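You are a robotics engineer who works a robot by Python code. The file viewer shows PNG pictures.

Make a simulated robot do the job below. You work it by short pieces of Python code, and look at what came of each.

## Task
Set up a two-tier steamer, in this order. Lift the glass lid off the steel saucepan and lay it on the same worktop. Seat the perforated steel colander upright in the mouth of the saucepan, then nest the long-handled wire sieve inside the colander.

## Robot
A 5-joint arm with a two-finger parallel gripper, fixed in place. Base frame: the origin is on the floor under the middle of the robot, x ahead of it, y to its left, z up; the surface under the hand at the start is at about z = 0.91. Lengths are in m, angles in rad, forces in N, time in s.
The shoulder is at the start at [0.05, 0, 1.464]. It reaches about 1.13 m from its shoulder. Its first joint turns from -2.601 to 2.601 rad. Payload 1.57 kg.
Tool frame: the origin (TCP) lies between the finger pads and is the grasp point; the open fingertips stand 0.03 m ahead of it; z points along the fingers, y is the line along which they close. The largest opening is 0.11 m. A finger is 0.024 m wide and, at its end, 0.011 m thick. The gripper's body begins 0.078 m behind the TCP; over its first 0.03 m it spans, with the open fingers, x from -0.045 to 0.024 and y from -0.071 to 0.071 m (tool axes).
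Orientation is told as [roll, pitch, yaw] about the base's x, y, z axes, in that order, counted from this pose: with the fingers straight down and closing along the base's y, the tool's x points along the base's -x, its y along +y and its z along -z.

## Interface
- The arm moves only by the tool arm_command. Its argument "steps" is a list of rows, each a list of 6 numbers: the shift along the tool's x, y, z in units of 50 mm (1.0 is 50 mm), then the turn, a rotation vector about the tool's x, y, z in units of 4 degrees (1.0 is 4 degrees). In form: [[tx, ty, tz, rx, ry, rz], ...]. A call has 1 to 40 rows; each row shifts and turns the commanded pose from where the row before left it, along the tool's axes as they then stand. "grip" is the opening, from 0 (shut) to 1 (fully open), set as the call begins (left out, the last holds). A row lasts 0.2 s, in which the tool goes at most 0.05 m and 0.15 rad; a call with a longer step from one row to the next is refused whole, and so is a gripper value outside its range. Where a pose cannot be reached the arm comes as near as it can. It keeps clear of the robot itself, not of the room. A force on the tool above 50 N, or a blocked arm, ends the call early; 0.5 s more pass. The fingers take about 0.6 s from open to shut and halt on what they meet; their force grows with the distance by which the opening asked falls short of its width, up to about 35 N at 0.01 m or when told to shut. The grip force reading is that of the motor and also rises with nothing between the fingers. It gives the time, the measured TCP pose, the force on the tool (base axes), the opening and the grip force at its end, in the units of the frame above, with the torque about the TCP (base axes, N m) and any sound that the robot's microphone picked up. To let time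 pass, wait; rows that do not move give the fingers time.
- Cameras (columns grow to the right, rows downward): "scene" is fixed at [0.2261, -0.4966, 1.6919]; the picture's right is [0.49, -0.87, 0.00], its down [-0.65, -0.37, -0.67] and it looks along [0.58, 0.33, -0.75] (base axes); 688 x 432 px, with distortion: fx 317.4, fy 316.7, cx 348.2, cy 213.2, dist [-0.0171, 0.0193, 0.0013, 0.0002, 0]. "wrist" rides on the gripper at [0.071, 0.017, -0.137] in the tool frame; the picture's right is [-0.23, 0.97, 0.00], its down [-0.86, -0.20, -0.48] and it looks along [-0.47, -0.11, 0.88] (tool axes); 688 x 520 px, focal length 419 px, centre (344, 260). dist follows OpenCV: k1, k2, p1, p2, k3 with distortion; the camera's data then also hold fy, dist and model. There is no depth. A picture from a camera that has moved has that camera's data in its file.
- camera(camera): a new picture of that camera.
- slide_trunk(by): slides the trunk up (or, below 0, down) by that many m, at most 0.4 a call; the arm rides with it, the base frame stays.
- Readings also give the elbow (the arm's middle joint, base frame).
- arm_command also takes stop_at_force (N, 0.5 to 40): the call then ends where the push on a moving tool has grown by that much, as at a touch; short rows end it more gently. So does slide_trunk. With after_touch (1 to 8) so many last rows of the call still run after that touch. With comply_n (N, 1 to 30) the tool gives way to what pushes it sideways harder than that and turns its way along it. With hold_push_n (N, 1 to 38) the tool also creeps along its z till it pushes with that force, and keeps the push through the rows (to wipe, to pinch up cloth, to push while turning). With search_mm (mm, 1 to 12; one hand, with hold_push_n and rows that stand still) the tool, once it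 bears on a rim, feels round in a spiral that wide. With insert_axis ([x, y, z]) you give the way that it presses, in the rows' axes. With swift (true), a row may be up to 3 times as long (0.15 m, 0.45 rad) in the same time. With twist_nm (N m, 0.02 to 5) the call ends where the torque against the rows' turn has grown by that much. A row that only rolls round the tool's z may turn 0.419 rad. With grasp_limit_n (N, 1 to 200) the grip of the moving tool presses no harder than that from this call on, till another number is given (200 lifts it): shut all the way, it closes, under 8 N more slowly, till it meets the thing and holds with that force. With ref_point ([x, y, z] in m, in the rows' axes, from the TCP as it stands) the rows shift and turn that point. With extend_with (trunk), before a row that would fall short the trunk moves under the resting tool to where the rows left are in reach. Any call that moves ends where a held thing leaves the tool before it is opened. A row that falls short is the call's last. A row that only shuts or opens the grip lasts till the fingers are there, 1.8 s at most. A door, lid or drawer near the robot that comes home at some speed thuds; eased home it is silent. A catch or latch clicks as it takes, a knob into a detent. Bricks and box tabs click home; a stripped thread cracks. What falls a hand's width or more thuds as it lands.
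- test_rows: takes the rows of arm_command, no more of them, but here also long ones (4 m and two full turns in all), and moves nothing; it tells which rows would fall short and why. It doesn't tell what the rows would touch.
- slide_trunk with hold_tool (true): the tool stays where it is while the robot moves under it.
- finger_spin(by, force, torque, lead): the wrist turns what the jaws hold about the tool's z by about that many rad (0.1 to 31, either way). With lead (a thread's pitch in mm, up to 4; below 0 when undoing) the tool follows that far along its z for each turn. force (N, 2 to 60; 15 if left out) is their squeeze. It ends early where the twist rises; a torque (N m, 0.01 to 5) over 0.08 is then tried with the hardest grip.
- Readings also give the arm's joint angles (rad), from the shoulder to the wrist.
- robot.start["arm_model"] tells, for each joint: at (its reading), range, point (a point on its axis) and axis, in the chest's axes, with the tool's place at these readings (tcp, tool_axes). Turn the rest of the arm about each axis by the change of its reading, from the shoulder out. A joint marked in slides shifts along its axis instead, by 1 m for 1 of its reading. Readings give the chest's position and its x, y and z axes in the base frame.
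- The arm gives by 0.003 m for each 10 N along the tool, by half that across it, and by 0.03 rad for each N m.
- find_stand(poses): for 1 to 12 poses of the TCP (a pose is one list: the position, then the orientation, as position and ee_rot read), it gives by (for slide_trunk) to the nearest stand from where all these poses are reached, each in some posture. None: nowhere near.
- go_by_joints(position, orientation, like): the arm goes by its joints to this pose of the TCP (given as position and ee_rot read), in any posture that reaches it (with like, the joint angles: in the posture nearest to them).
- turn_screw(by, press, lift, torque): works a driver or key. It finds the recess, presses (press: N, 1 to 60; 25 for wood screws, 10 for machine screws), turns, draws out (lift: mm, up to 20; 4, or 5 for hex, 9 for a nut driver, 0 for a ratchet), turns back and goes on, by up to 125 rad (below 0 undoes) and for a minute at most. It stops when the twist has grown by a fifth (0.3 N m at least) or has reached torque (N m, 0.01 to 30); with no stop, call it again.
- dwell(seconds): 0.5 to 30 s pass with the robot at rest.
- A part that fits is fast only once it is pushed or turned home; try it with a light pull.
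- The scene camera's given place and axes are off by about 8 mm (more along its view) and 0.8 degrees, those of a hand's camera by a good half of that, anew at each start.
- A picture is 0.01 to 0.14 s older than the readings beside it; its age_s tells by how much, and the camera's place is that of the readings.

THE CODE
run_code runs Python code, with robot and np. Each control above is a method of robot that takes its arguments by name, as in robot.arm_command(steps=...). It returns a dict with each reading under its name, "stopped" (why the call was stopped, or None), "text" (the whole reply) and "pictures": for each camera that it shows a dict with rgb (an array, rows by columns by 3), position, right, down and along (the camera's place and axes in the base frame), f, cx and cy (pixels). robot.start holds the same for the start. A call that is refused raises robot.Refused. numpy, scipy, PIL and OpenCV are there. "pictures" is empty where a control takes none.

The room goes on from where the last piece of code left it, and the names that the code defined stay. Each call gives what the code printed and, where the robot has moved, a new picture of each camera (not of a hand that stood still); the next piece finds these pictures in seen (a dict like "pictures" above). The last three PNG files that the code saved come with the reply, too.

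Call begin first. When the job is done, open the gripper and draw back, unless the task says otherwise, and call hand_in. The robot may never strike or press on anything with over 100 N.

Request:
begin()

```text
The code runs in /workdir/runs/start0.
t: 0.0
position: [0.6789, 0.0416, 1.2262]
ee_rot: [0.002, 0.001, 0.001]
contact_force: [1.1, 0.5, -0.4]
ft_torque: [0.01, 0.0, 0.03]
opening: 0.11
grip_force: 0.1
joint angles: [-0.066, 0.0, 0.0, 0.11, 0.0, -1.571, 0.066]
elbow: [0.5805, 0.0363, 1.4622]
trunk travel left (down, up): [-0.959, 0.011]
chest position: [-0.0005, 0.0017, 1.4646]
chest axes: [[1.0, -0.0002, -0.0001], [0.0002, 1.0, 0.0], [0.0001, 0.0, 1.0]]
at 0 s; pictures: scene, wrist
```

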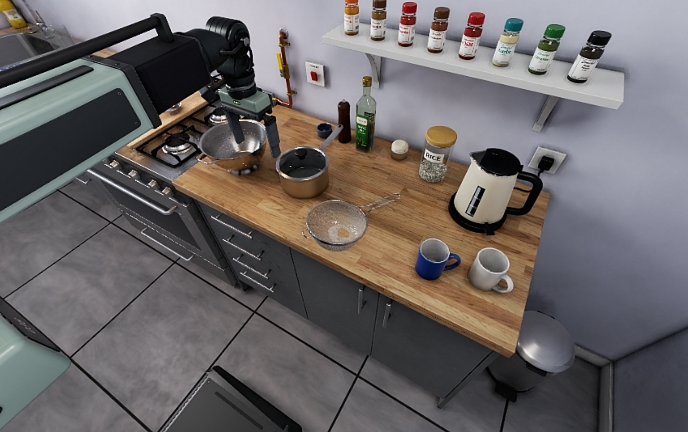

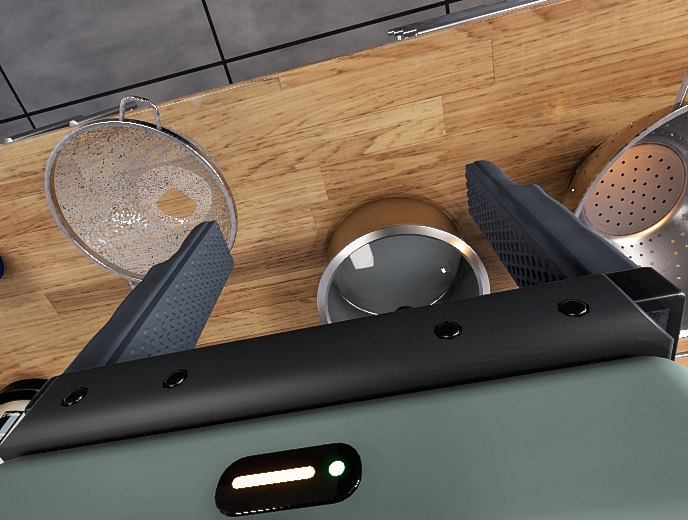

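```python
import numpy as np, json
from PIL import Image
s=robot.start
for k,v in s.items():
    if k!='pictures': print(k,v)
for c,p in s['pictures'].items():
    print(c,{k:v for k,v in p.items() if k!='rgb'})
im=Image.fromarray(s['pictures']['scene']['rgb'])
im.crop((180,80,440,280)).resize((1300,1000),Image.LANCZOS).save('a.png')
im=Image.fromarray(s['pictures']['wrist']['rgb'])
im.resize((1376,1040),Image.LANCZOS).save('b.png')
```

```text
stopped None
text t: 0.0
position: [0.6789, 0.0416, 1.2262]
ee_rot: [0.002, 0.001, 0.001]
contact_force: [1.1, 0.5, -0.4]
ft_torque: [0.01, 0.0, 0.03]
opening: 0.11
grip_force: 0.1
joint angles: [-0.066, 0.0, 0.0, 0.11, 0.0, -1.571, 0.066]
elbow: [0.5805, 0.0363, 1.4622]
trunk travel left (down, up): [-0.959, 0.011]
chest position: [-0.0005, 0.0017, 1.4646]
chest axes: [[1.0, -0.0002, -0.0001], [0.0002, 1.0, 0.0], [0.0001, 0.0, 1.0]]
t 0.0
position [0.6789, 0.0416, 1.2262]
ee_rot [0.002, 0.001, 0.001]
contact_force [1.1, 0.5, -0.4]
ft_torque [0.01, 0.0, 0.03]
opening 0.11
grip_force 0.1
joint angles [-0.066, 0.0, 0.0, 0.11, 0.0, -1.571, 0.066]
elbow [0.5805, 0.0363, 1.4622]
trunk travel left (down, up) [-0.959, 0.011]
chest position [-0.0005, 0.0017, 1.4646]
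chest axes [[1.0, -0.0002, -0.0001], [0.0002, 1.0, 0.0], [0.0001, 0.0, 1.0]]
arm_model {'at': [-0.06562, 0.00017, 0.0, 0.11048, -0.00017, -1.5708, 0.0658], 'range': [[-2.56563, 2.56563], [0.0, 0.0], [0.0, 0.0], [0.0, 0.38397], [-2.86234, 2.86234], [-2.00713, 2.00713], [-3.00197, 3.00197]], 'point': [[0.0499, 0.0, -0.1098], [0.0499, 0.0, 0.0002], [0.449, 0.0262, 0.0002], [0.5793, 0.0347, 0.0002], [0.5793, 0.0347, 0.0002], [0.679, 0.0413, 0.0002], [0.679, 0.0413, -0.0648]], 'axis': [[0.0001, 0.0, -1.0], [0.0, 0.0, 0.0], [0.0, 0.0, 0.0], [0.9979, 0.0655, 0.0001], [0.9979, 0.0655, 0.0001], [0.0655, -0.9979, 0.0001], [0.0, -0.0001, -1.0]], 'slides': [False, False, False, True, False, False, False], 'tcp': [0.6791, 0.0413, -0.2378], 'tool_axes': [[-1.0, 0.0003, 0.0], [0.0003, 1.0, -0.0001], [0.0, -0.0001, -1.0]]}
scene {'position': array([ 0.2261, -0.4966,  1.6919]), 'right': array([ 0.4914, -0.8709,  0.    ]), 'down': array([-0.6494, -0.3664, -0.6664]), 'along': array([ 0.5804,  0.3275, -0.7456]), 'f': 317.4, 'cx': 348.2, 'cy': 213.2, 'fy': 316.7, 'dist': array([-0.0171,  0.0193,  0.0013,  0.0002,  0.    ]), 'model': 'radial', 'age_s': 0.104}
wrist {'position': array([0.6085, 0.0579, 1.3632]), 'right': array([2.284e-01, 9.735e-01, 1.000e-04]), 'down': array([ 0.8551, -0.2007,  0.4781]), 'along': array([ 0.4655, -0.1092, -0.8782]), 'f': 419.3, 'cx': 344.0, 'cy': 260.0, 'age_s': 0.108}
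at 0 s; pictures: a.png, b.png
```

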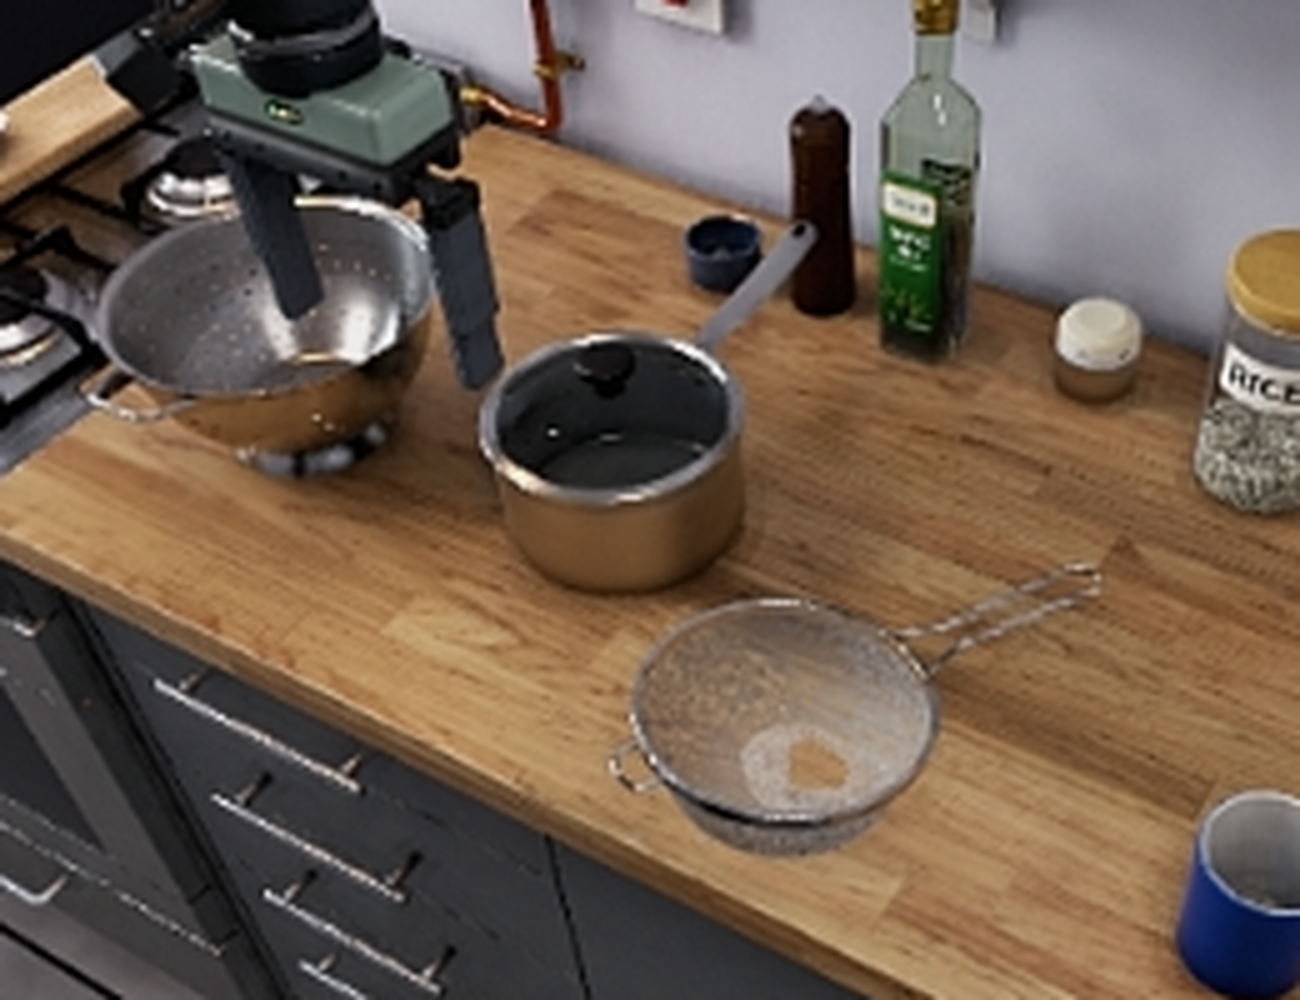

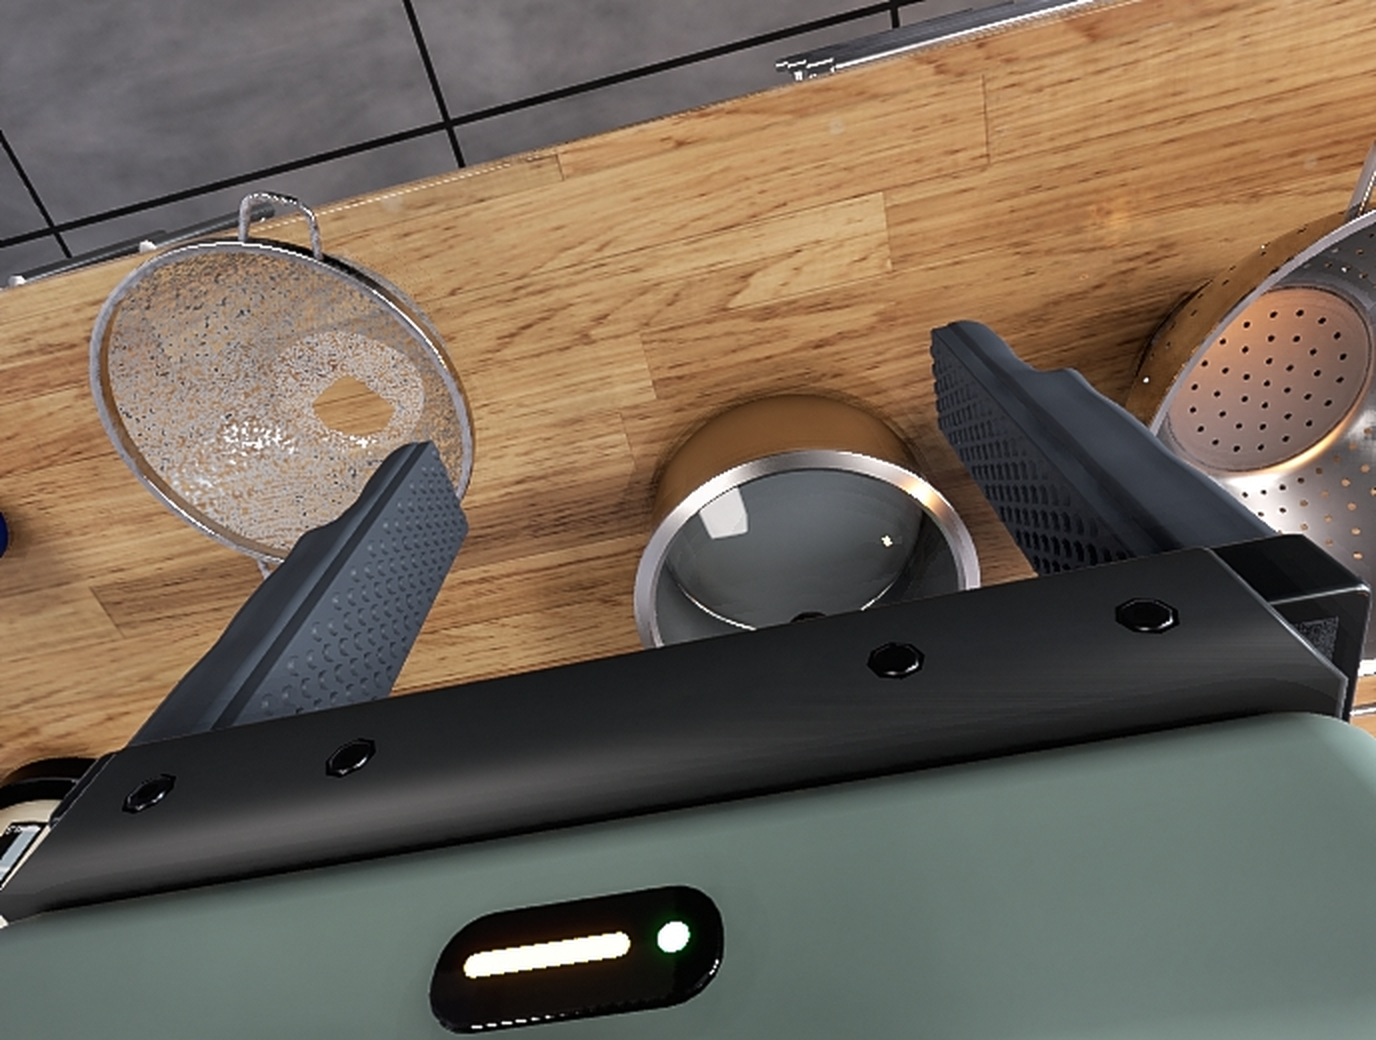

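```python
import cv2
from scipy.spatial.transform import Rotation as Rot
R0=np.diag([-1.,1,-1])
def Rof(rpy): return Rot.from_euler('xyz',rpy).as_matrix()@R0
def rpyof(R): return Rot.from_matrix(R@R0.T).as_euler('xyz')
def ray(p,u,v):
    if 'dist' in p:
        K=np.array([[p['f'],0,p['cx']],[0,p.get('fy',p['f']),p['cy']],[0,0,1]])
        x,y=cv2.undistortPoints(np.array([[[u,v]]],float),K,np.array(p['dist'],float))[0,0]
    else:
        x,y=(u-p['cx'])/p['f'],(v-p['cy'])/p['f']
    d=np.array(p['along'])+x*np.array(p['right'])+y*np.array(p['down'])
    return np.array(p['position']),d/np.linalg.norm(d)
def onz(p,u,v,z):
    o,d=ray(p,u,v); return o+d*(z-o[2])/d[2]
def proj(p,P):
    P=np.atleast_2d(P)-np.array(p['position'])
    c=np.stack([P@p['right'],P@p['down'],P@p['along']],1)
    x,y=c[:,0]/c[:,2],c[:,1]/c[:,2]
    if 'dist' in p:
        k1,k2,p1,p2,k3=p['dist']; r2=x*x+y*y; k=1+k1*r2+k2*r2*r2+k3*r2**3
        x,y=x*k+2*p1*x*y+p2*(r2+2*x*x), y*k+p1*(r2+2*y*y)+2*p2*x*y
    return np.stack([p['cx']+p['f']*x,p['cy']+p.get('fy',p['f'])*y],1)
def tri(obs):
    A=np.zeros((3,3));b=np.zeros(3)
    for p,u,v in obs:
        o,d=ray(p,u,v);M=np.eye(3)-np.outer(d,d);A+=M;b+=M@o
    X=np.linalg.solve(A,b)
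    return X,[np.round(proj(p,X)[0]-[u,v],1) for p,u,v in obs]
np.set_printoptions(precision=4,suppress=True)
S0=s['pictures']['scene'];W0=s['pictures']['wrist']
def c(u,v): return 180+u/5,80+v/5
print('knob',onz(S0,*c(605,362),1.04))
print('sieve loop',tri([(S0,*c(618,770)),(W0,140,99)]))
for n,uv,z in [('panbase front',(630,590),.91),('col foot',(310,472),.91),('sieve bottom',(815,765),.91),('sieve tip',(1090,570),.98),('pan tip',(803,232),1.05),('col handle',(85,395),1.02),('edge1',(0,525),.91),('edge2',(870,985),.91),('stove',(0,475),.91),('back',(480,125),.91),('bluecup',(722,290),.91),('pepper',(822,312),.91),('oil',(930,362),.91),('salt',(1095,400),.91),('mug',(1250,990),.91)]:
    print(n,onz(S0,*c(*uv),z))
print(onz(W0,176,203,.91))
print(robot.test_rows(steps=[[0,0,2,0,0,0]])['text'])
print(robot.test_rows(steps=[[0,0,-1,0,0,0]])['text'])
print(robot.test_rows(steps=[[-2,0,0,0,0,0],[-2,0,0,0,0,0],[-2,0,0,0,0,0]])['text'])
```

```text
knob [0.8935 0.0606 1.04  ]
sieve loop (array([ 0.6261, -0.1205,  1.0013]), [array([-3.2,  2. ]), array([-2. , 12.7])])
panbase front [0.8246 0.0085 0.91  ]
col foot [0.8098 0.2865 0.91  ]
sieve bottom [ 0.7542 -0.1799  0.91  ]
sieve tip [ 0.9297 -0.2815  0.98  ]
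pan tip [1.0785 0.0158 1.05  ]
col handle [0.713  0.3629 1.02  ]
edge1 [0.6562 0.4426 0.91  ]
edge2 [ 0.6336 -0.2853  0.91  ]
stove [0.6941 0.4862 0.91  ]
back [1.2711 0.4894 0.91  ]
bluecup [1.1558 0.1428 0.91  ]
pepper [1.17   0.0541 0.91  ]
oil [ 1.1541 -0.0546  0.91  ]
salt [ 1.1746 -0.1885  0.91  ]
mug [ 0.7352 -0.4719  0.91  ]
[ 0.7323 -0.1689  0.91  ]
would fall short: row 1 (row 1: the arm can't take that pose from this posture; short by 0.099 m and 0.0 rad; the last pose is in reach with the trunk moved by -0.1 m; with extend_with the robot looks for a place from which the rows are in reach)
would fall short: row 1 (row 1: the arm can't take that pose from this posture; short by 0.051 m and 0.0 rad; no clear posture reaches the last pose from here; with extend_with the robot looks for a place from which the rows are in reach)
would fall short: row 3 (row 3: joint 2 at its end (1 is at the shoulder); short by 0.04 m and 0.0 rad; no clear posture reaches the last pose from here; with extend_with the robot looks for a place from which the rows are in reach)
at 0 s; pictures: scene, wrist
```

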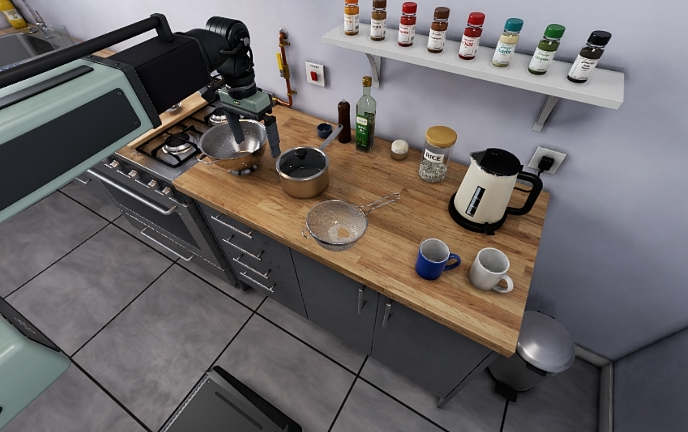

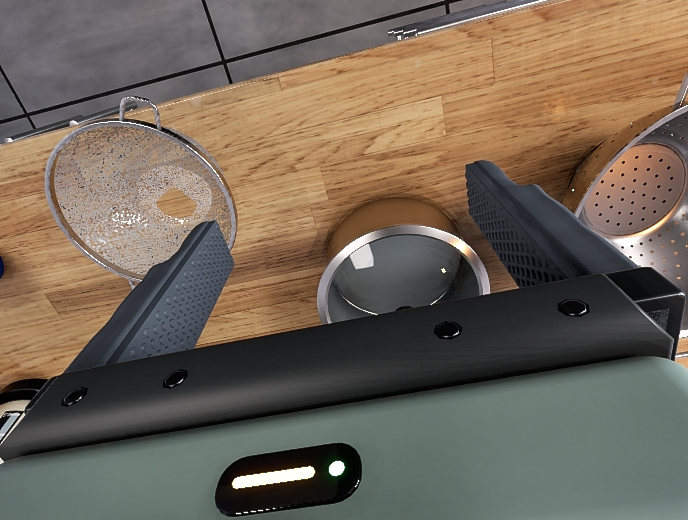

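```python
st={'r':robot.start}
def upd(r):
    st['r']=r; return r
def pose():
    r=st['r']; return np.array(r['position']),Rof(r['ee_rot'])
def brief(r):
    print('t',r['t'],'pos',r['position'],'rot',r['ee_rot'],'F',r['contact_force'],'T',r['ft_torque'],'open',r['opening'],'gf',r['grip_force'],'q',r['joint angles'],'stopped',r['stopped'])
    for l in r['text'].split('\n'):
        if l.split(':')[0] not in ('t','position','ee_rot','contact_force','ft_torque','opening','grip_force','joint angles','elbow','trunk travel left (down, up)','chest position','chest axes'): print('   >>',l)
def rows_to(P,R=None,step=0.02,astep=0.08,start=None,ease=True):
    p0,Ra=pose() if start is None else start
    P=np.array(P,float)
    if R is None: R=Ra
    rv=Rot.from_matrix(Ra.T@R).as_rotvec()
    n=int(max(1,np.ceil(np.linalg.norm(P-p0)/step),np.ceil(np.linalg.norm(rv)/astep)))
    if ease and n>=3:
        n=min(38,n+2); w=np.ones(n); w[0]=w[-1]=1/3; w[1]=w[-2]=2/3; w/=w.sum()
    else: w=np.ones(n)/n
    rows=[];Rc=Ra.copy()
    for wi in w:
        d=Rc.T@((P-p0)*wi)
        rows.append(list(d/0.05)+list(np.degrees(rv*wi)/4))
        Rc=Rc@Rot.from_rotvec(rv*wi).as_matrix()
    return [[float(x) for x in r] for r in rows]
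def move(P,R=None,step=0.02,astep=0.08,quiet=False,**kw):
    P=list(P)
    if len(P)==2: P=P+[pose()[0][2]]
    r=upd(robot.arm_command(steps=rows_to(P,R,step,astep),**kw))
    if not quiet: brief(r)
    return r
def trunk(by,quiet=False,**kw):
    r=upd(robot.slide_trunk(by=float(by),**kw))
    if not quiet: brief(r)
    return r
def toz(z,**kw): return trunk(z-pose()[0][2],**kw)
def grip(g,n=1,**kw):
    r=upd(robot.arm_command(steps=[[0]*6]*n,grip=g,**kw)); brief(r); return r
def dwell(t=0.5):
    r=upd(robot.dwell(seconds=t)); brief(r); return r
def cam(c):
    return robot.camera(camera=c)['pictures'][c]
def save(p,name,box=None,k=2):
    im=Image.fromarray(p['rgb'])
    if box: im=im.crop(box)
    im.resize((int(im.width*k),int(im.height*k)),Image.LANCZOS).save(name)
r=move([0.82,0.03],Rof([0,0,0]),step=0.03)
W1=cam('wrist');S1=cam('scene')
save(W1,'a.png')
```

```text
t 1.8 pos [0.8209, 0.0303, 1.225] rot [0.002, 0.002, 0.001] F [0.1, -0.3, 0.8] T [0.03, 0.0, 0.03] open 0.11 gf 0.1 q [-0.04, 0.0, 0.0, 0.251, 0.0, -1.573, 0.04] stopped None
   >> joints allow a turn about the tool's z of: [2.967, -2.967]
at 2 s; pictures: scene, wrist, a.png
```

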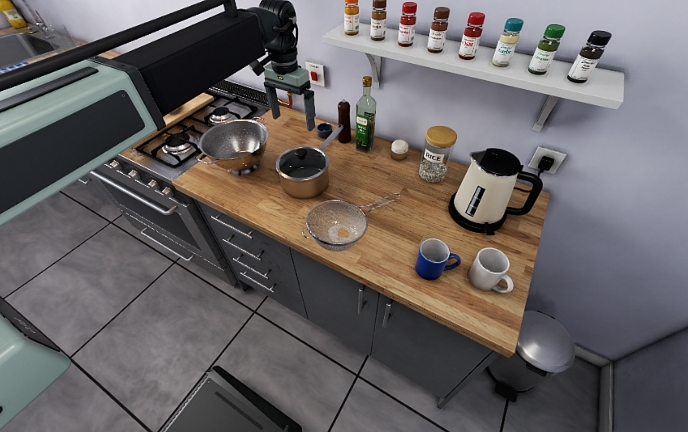

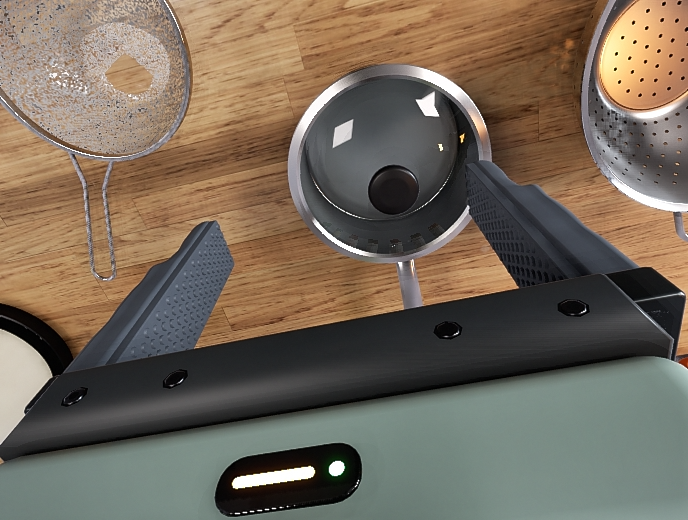

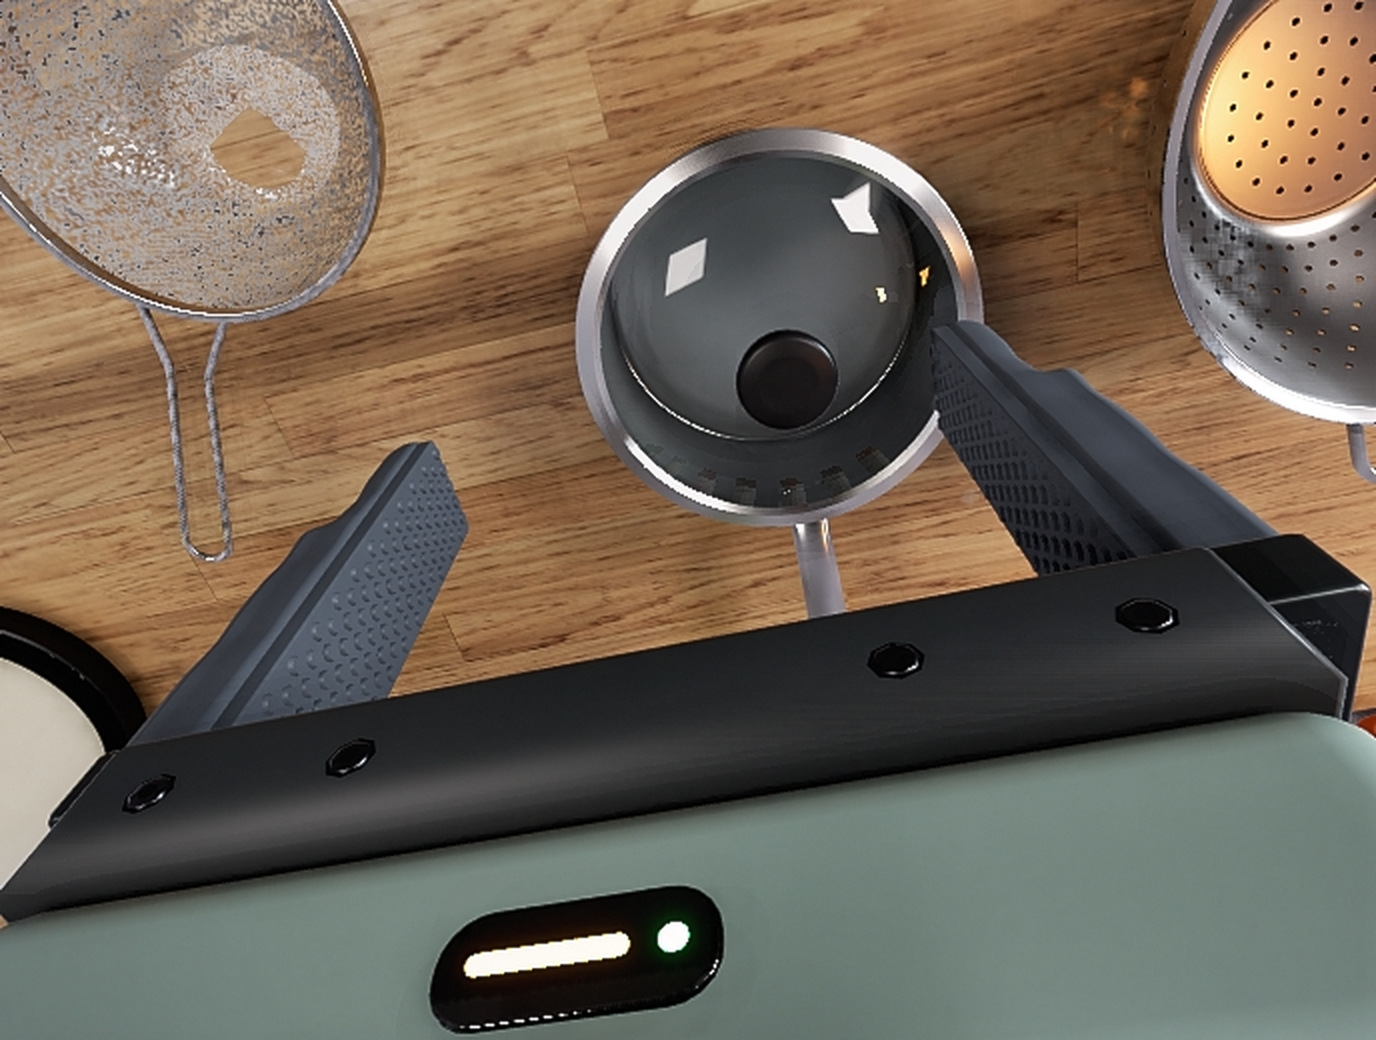

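```python
V={'w0':W0,'w1':W1}
def shot(n):
    V[n]=cam('wrist'); return V[n]
move([0.86,0.15],Rof([0,0,0]),step=0.03); shot('w2')
move([0.83,0.30],Rof([0,0,0]),step=0.03); shot('w3')
move([0.74,0.33],Rof([0,0,0]),step=0.03); shot('w4')
save(V['w2'],'a.png');save(V['w3'],'b.png');save(V['w4'],'c.png')
```

```text
t 3.7 pos [0.8578, 0.1486, 1.2256] rot [0.0, 0.001, 0.001] F [0.8, -0.3, -0.6] T [0.01, 0.0, 0.0] open 0.11 gf 0.0 q [-0.183, 0.0, 0.0, 0.302, -0.002, -1.571, 0.183] stopped None
   >> joints allow a turn about the tool's z of: [2.793, -3.142]
t 5.9 pos [0.8319, 0.2992, 1.2259] rot [-0.004, 0.002, -0.003] F [0.2, 0.3, -0.8] T [0.03, 0.01, 0.03] open 0.11 gf 0.0 q [-0.367, 0.0, 0.0, 0.318, -0.003, -1.573, 0.368] stopped None
   >> joints allow a turn about the tool's z of: [0.0, 0.0]
t 7.6 pos [0.7379, 0.3321, 1.2264] rot [-0.005, -0.004, -0.002] F [-0.4, 0.5, 0.2] T [0.0, -0.03, -0.04] open 0.11 gf 0.1 q [-0.452, 0.0, 0.0, 0.244, -0.005, -1.569, 0.454] stopped None
   >> joints allow a turn about the tool's z of: [0.0, 0.0]
at 8 s; pictures: scene, wrist, a.png, b.png, c.png
```

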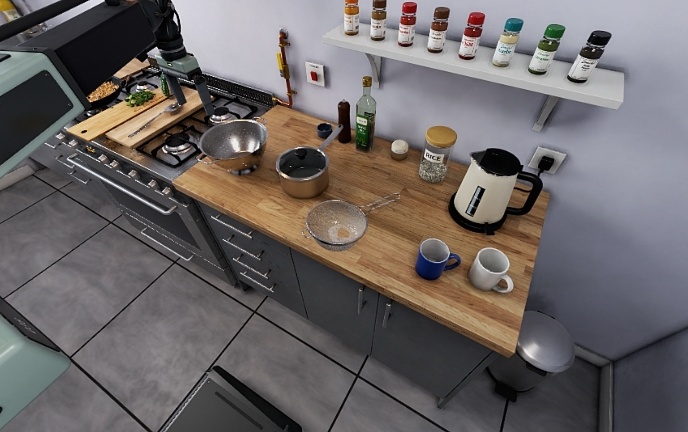

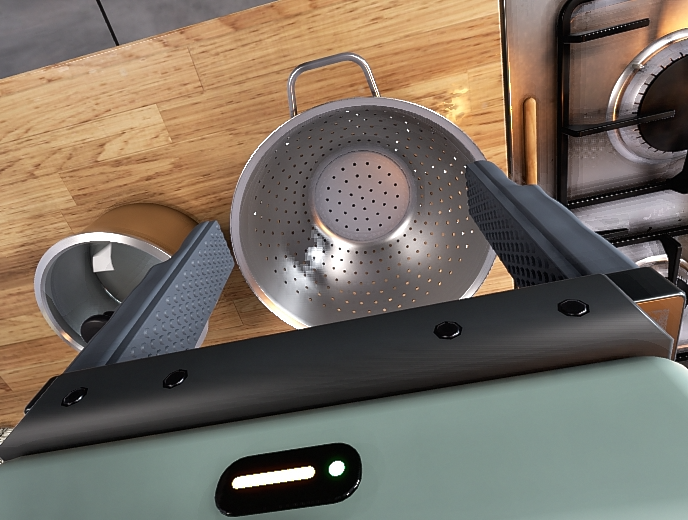

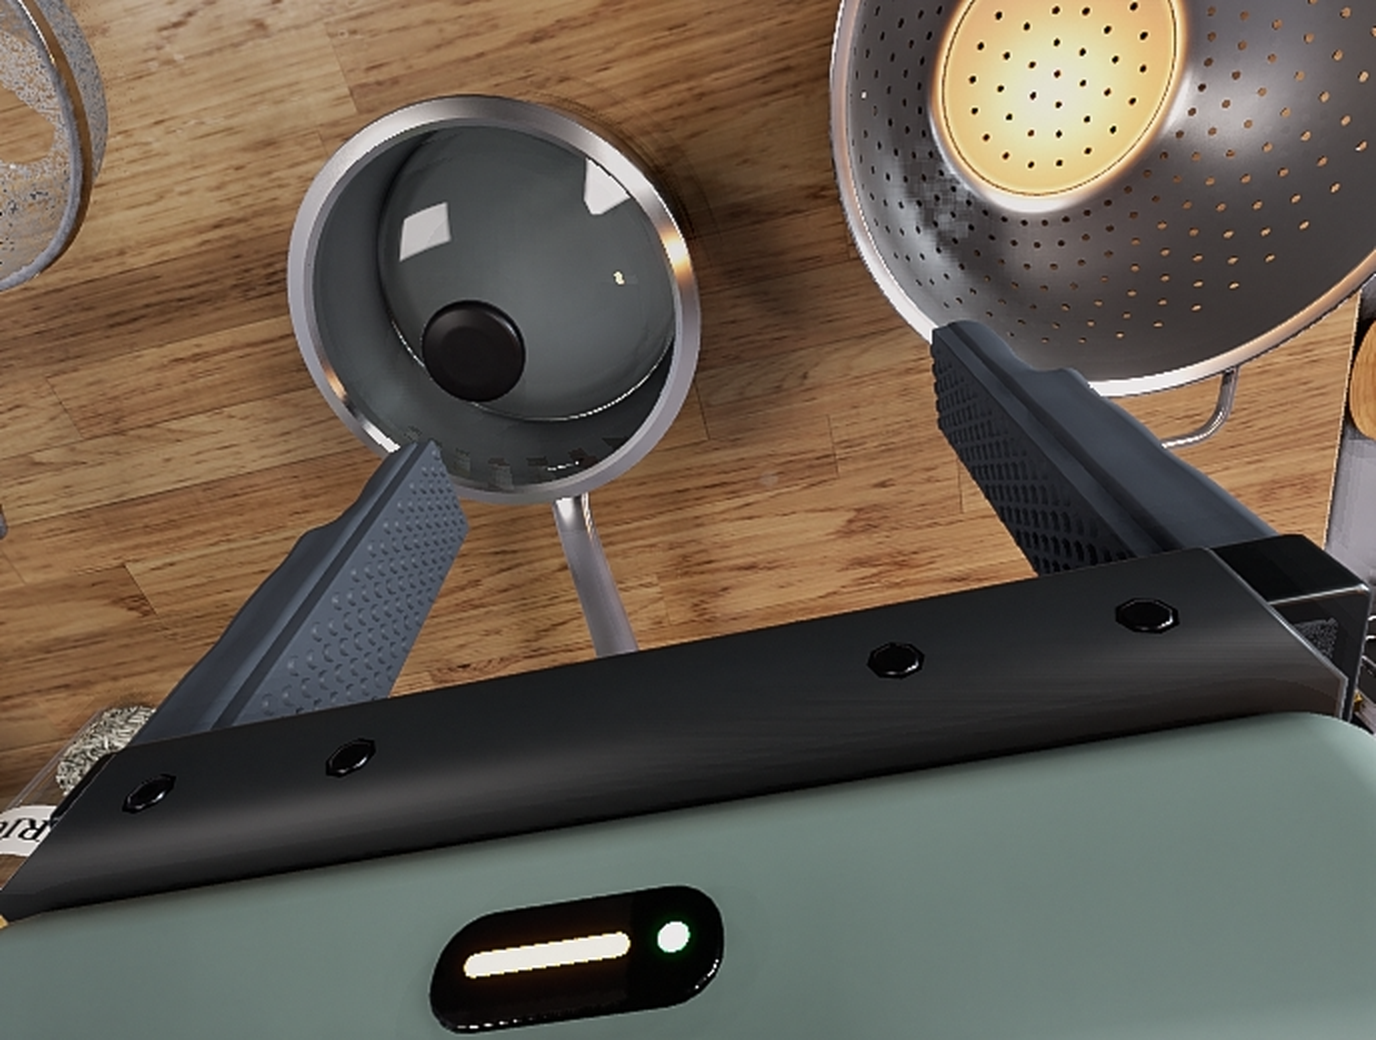

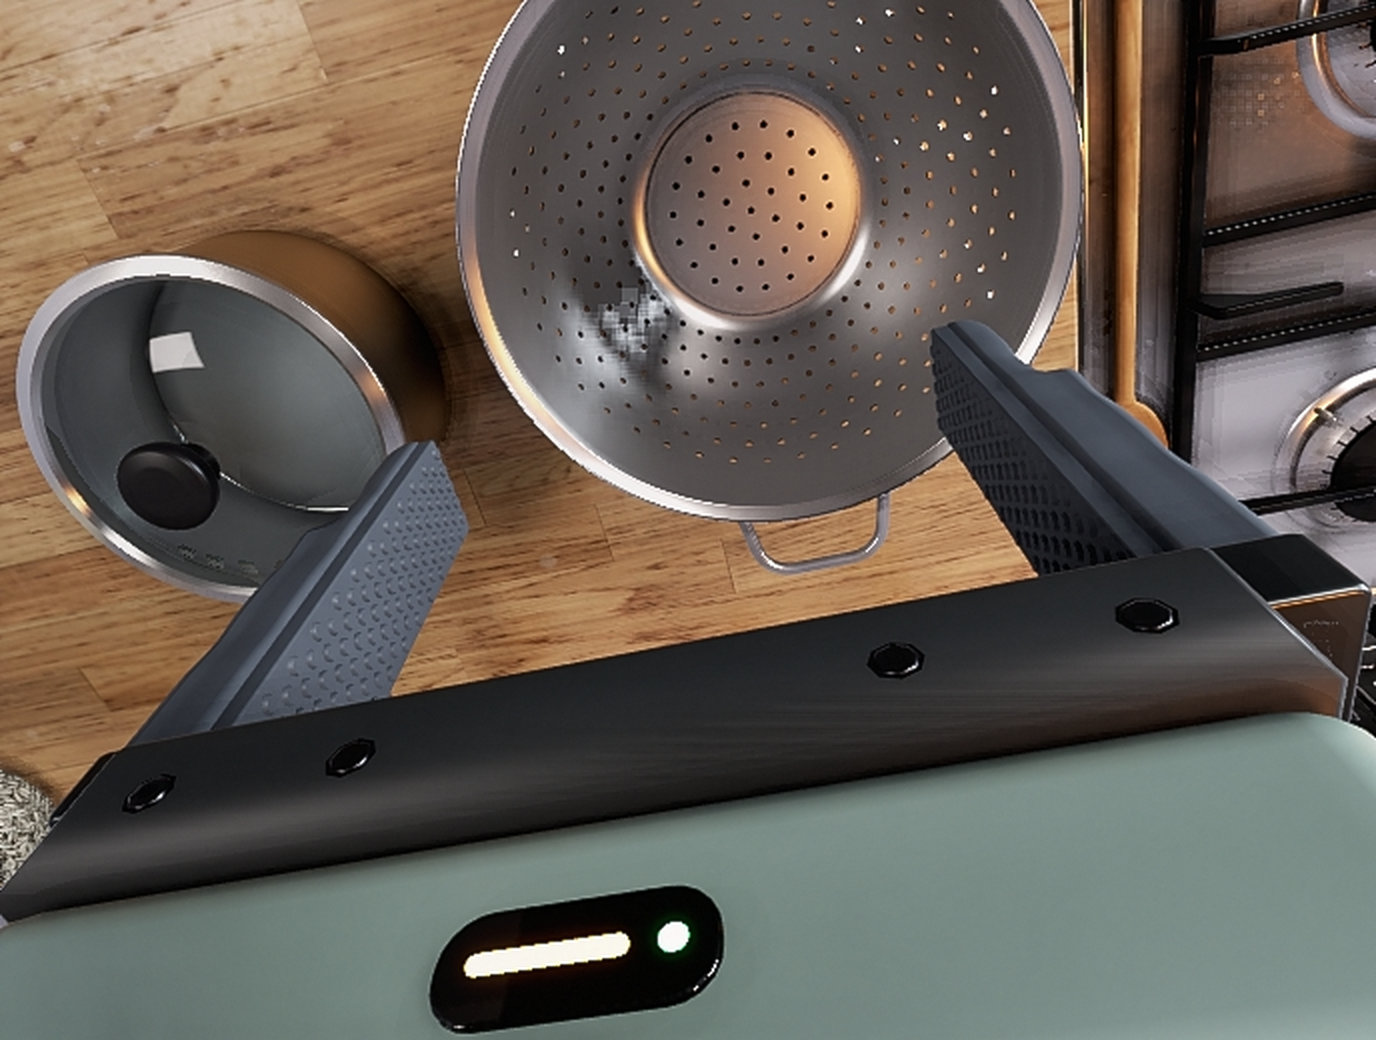

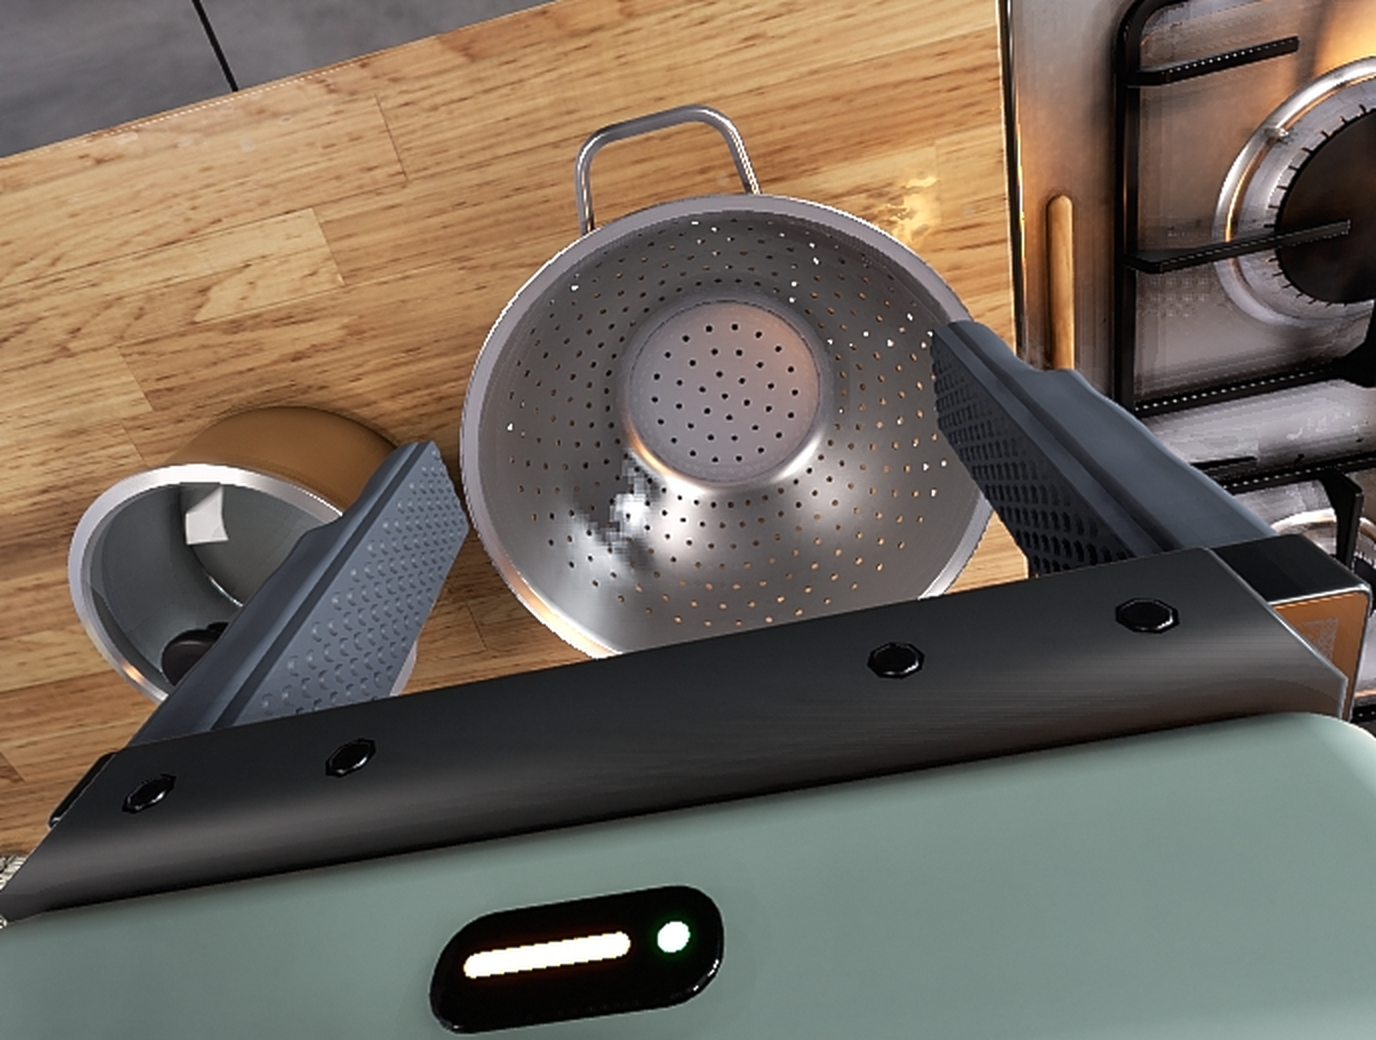

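```python
move([0.78,0.0],Rof([0,0,0]),step=0.04); shot('w5')
move([0.72,-0.17],Rof([0,0,0]),step=0.03); shot('w6')
move([0.84,-0.24],Rof([0,0,0]),step=0.03); shot('w7')
save(V['w5'],'a.png');save(V['w6'],'b.png');save(V['w7'],'c.png')
```

```text
t 8.5 pos [0.7448, 0.2955, 1.2259] rot [-0.003, -0.004, -0.002] F [0.1, 0.3, 0.8] T [-0.01, -0.04, -0.02] open 0.11 gf 0.0 q [-0.403, 0.0, 0.0, 0.232, -0.003, -1.569, 0.405] stopped None
   >> out of reach, approached as far as the arm can: row 3 (row 3: the arm can't take that pose from this posture; short by 0.037 m and 0.0 rad)
   >> joints allow a turn about the tool's z of: [2.618, -3.316]
t 12.5 pos [0.7236, -0.1728, 1.2254] rot [0.005, -0.004, -0.002] F [0.3, -0.8, 0.2] T [0.01, -0.02, -0.01] open 0.11 gf 0.1 q [0.253, 0.0, 0.0, 0.175, 0.005, -1.567, -0.253] stopped None
   >> joints allow a turn about the tool's z of: [3.142, -2.618]
t 14.3 pos [0.8402, -0.2379, 1.2259] rot [-0.005, 0.004, 0.0] F [-0.3, -0.2, 0.2] T [0.01, 0.04, -0.01] open 0.11 gf 0.2 q [0.29, 0.0, 0.0, 0.305, -0.007, -1.574, -0.29] stopped None
   >> joints allow a turn about the tool's z of: [3.316, -2.618]
at 14 s; pictures: scene, wrist, a.png, b.png, c.png
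```

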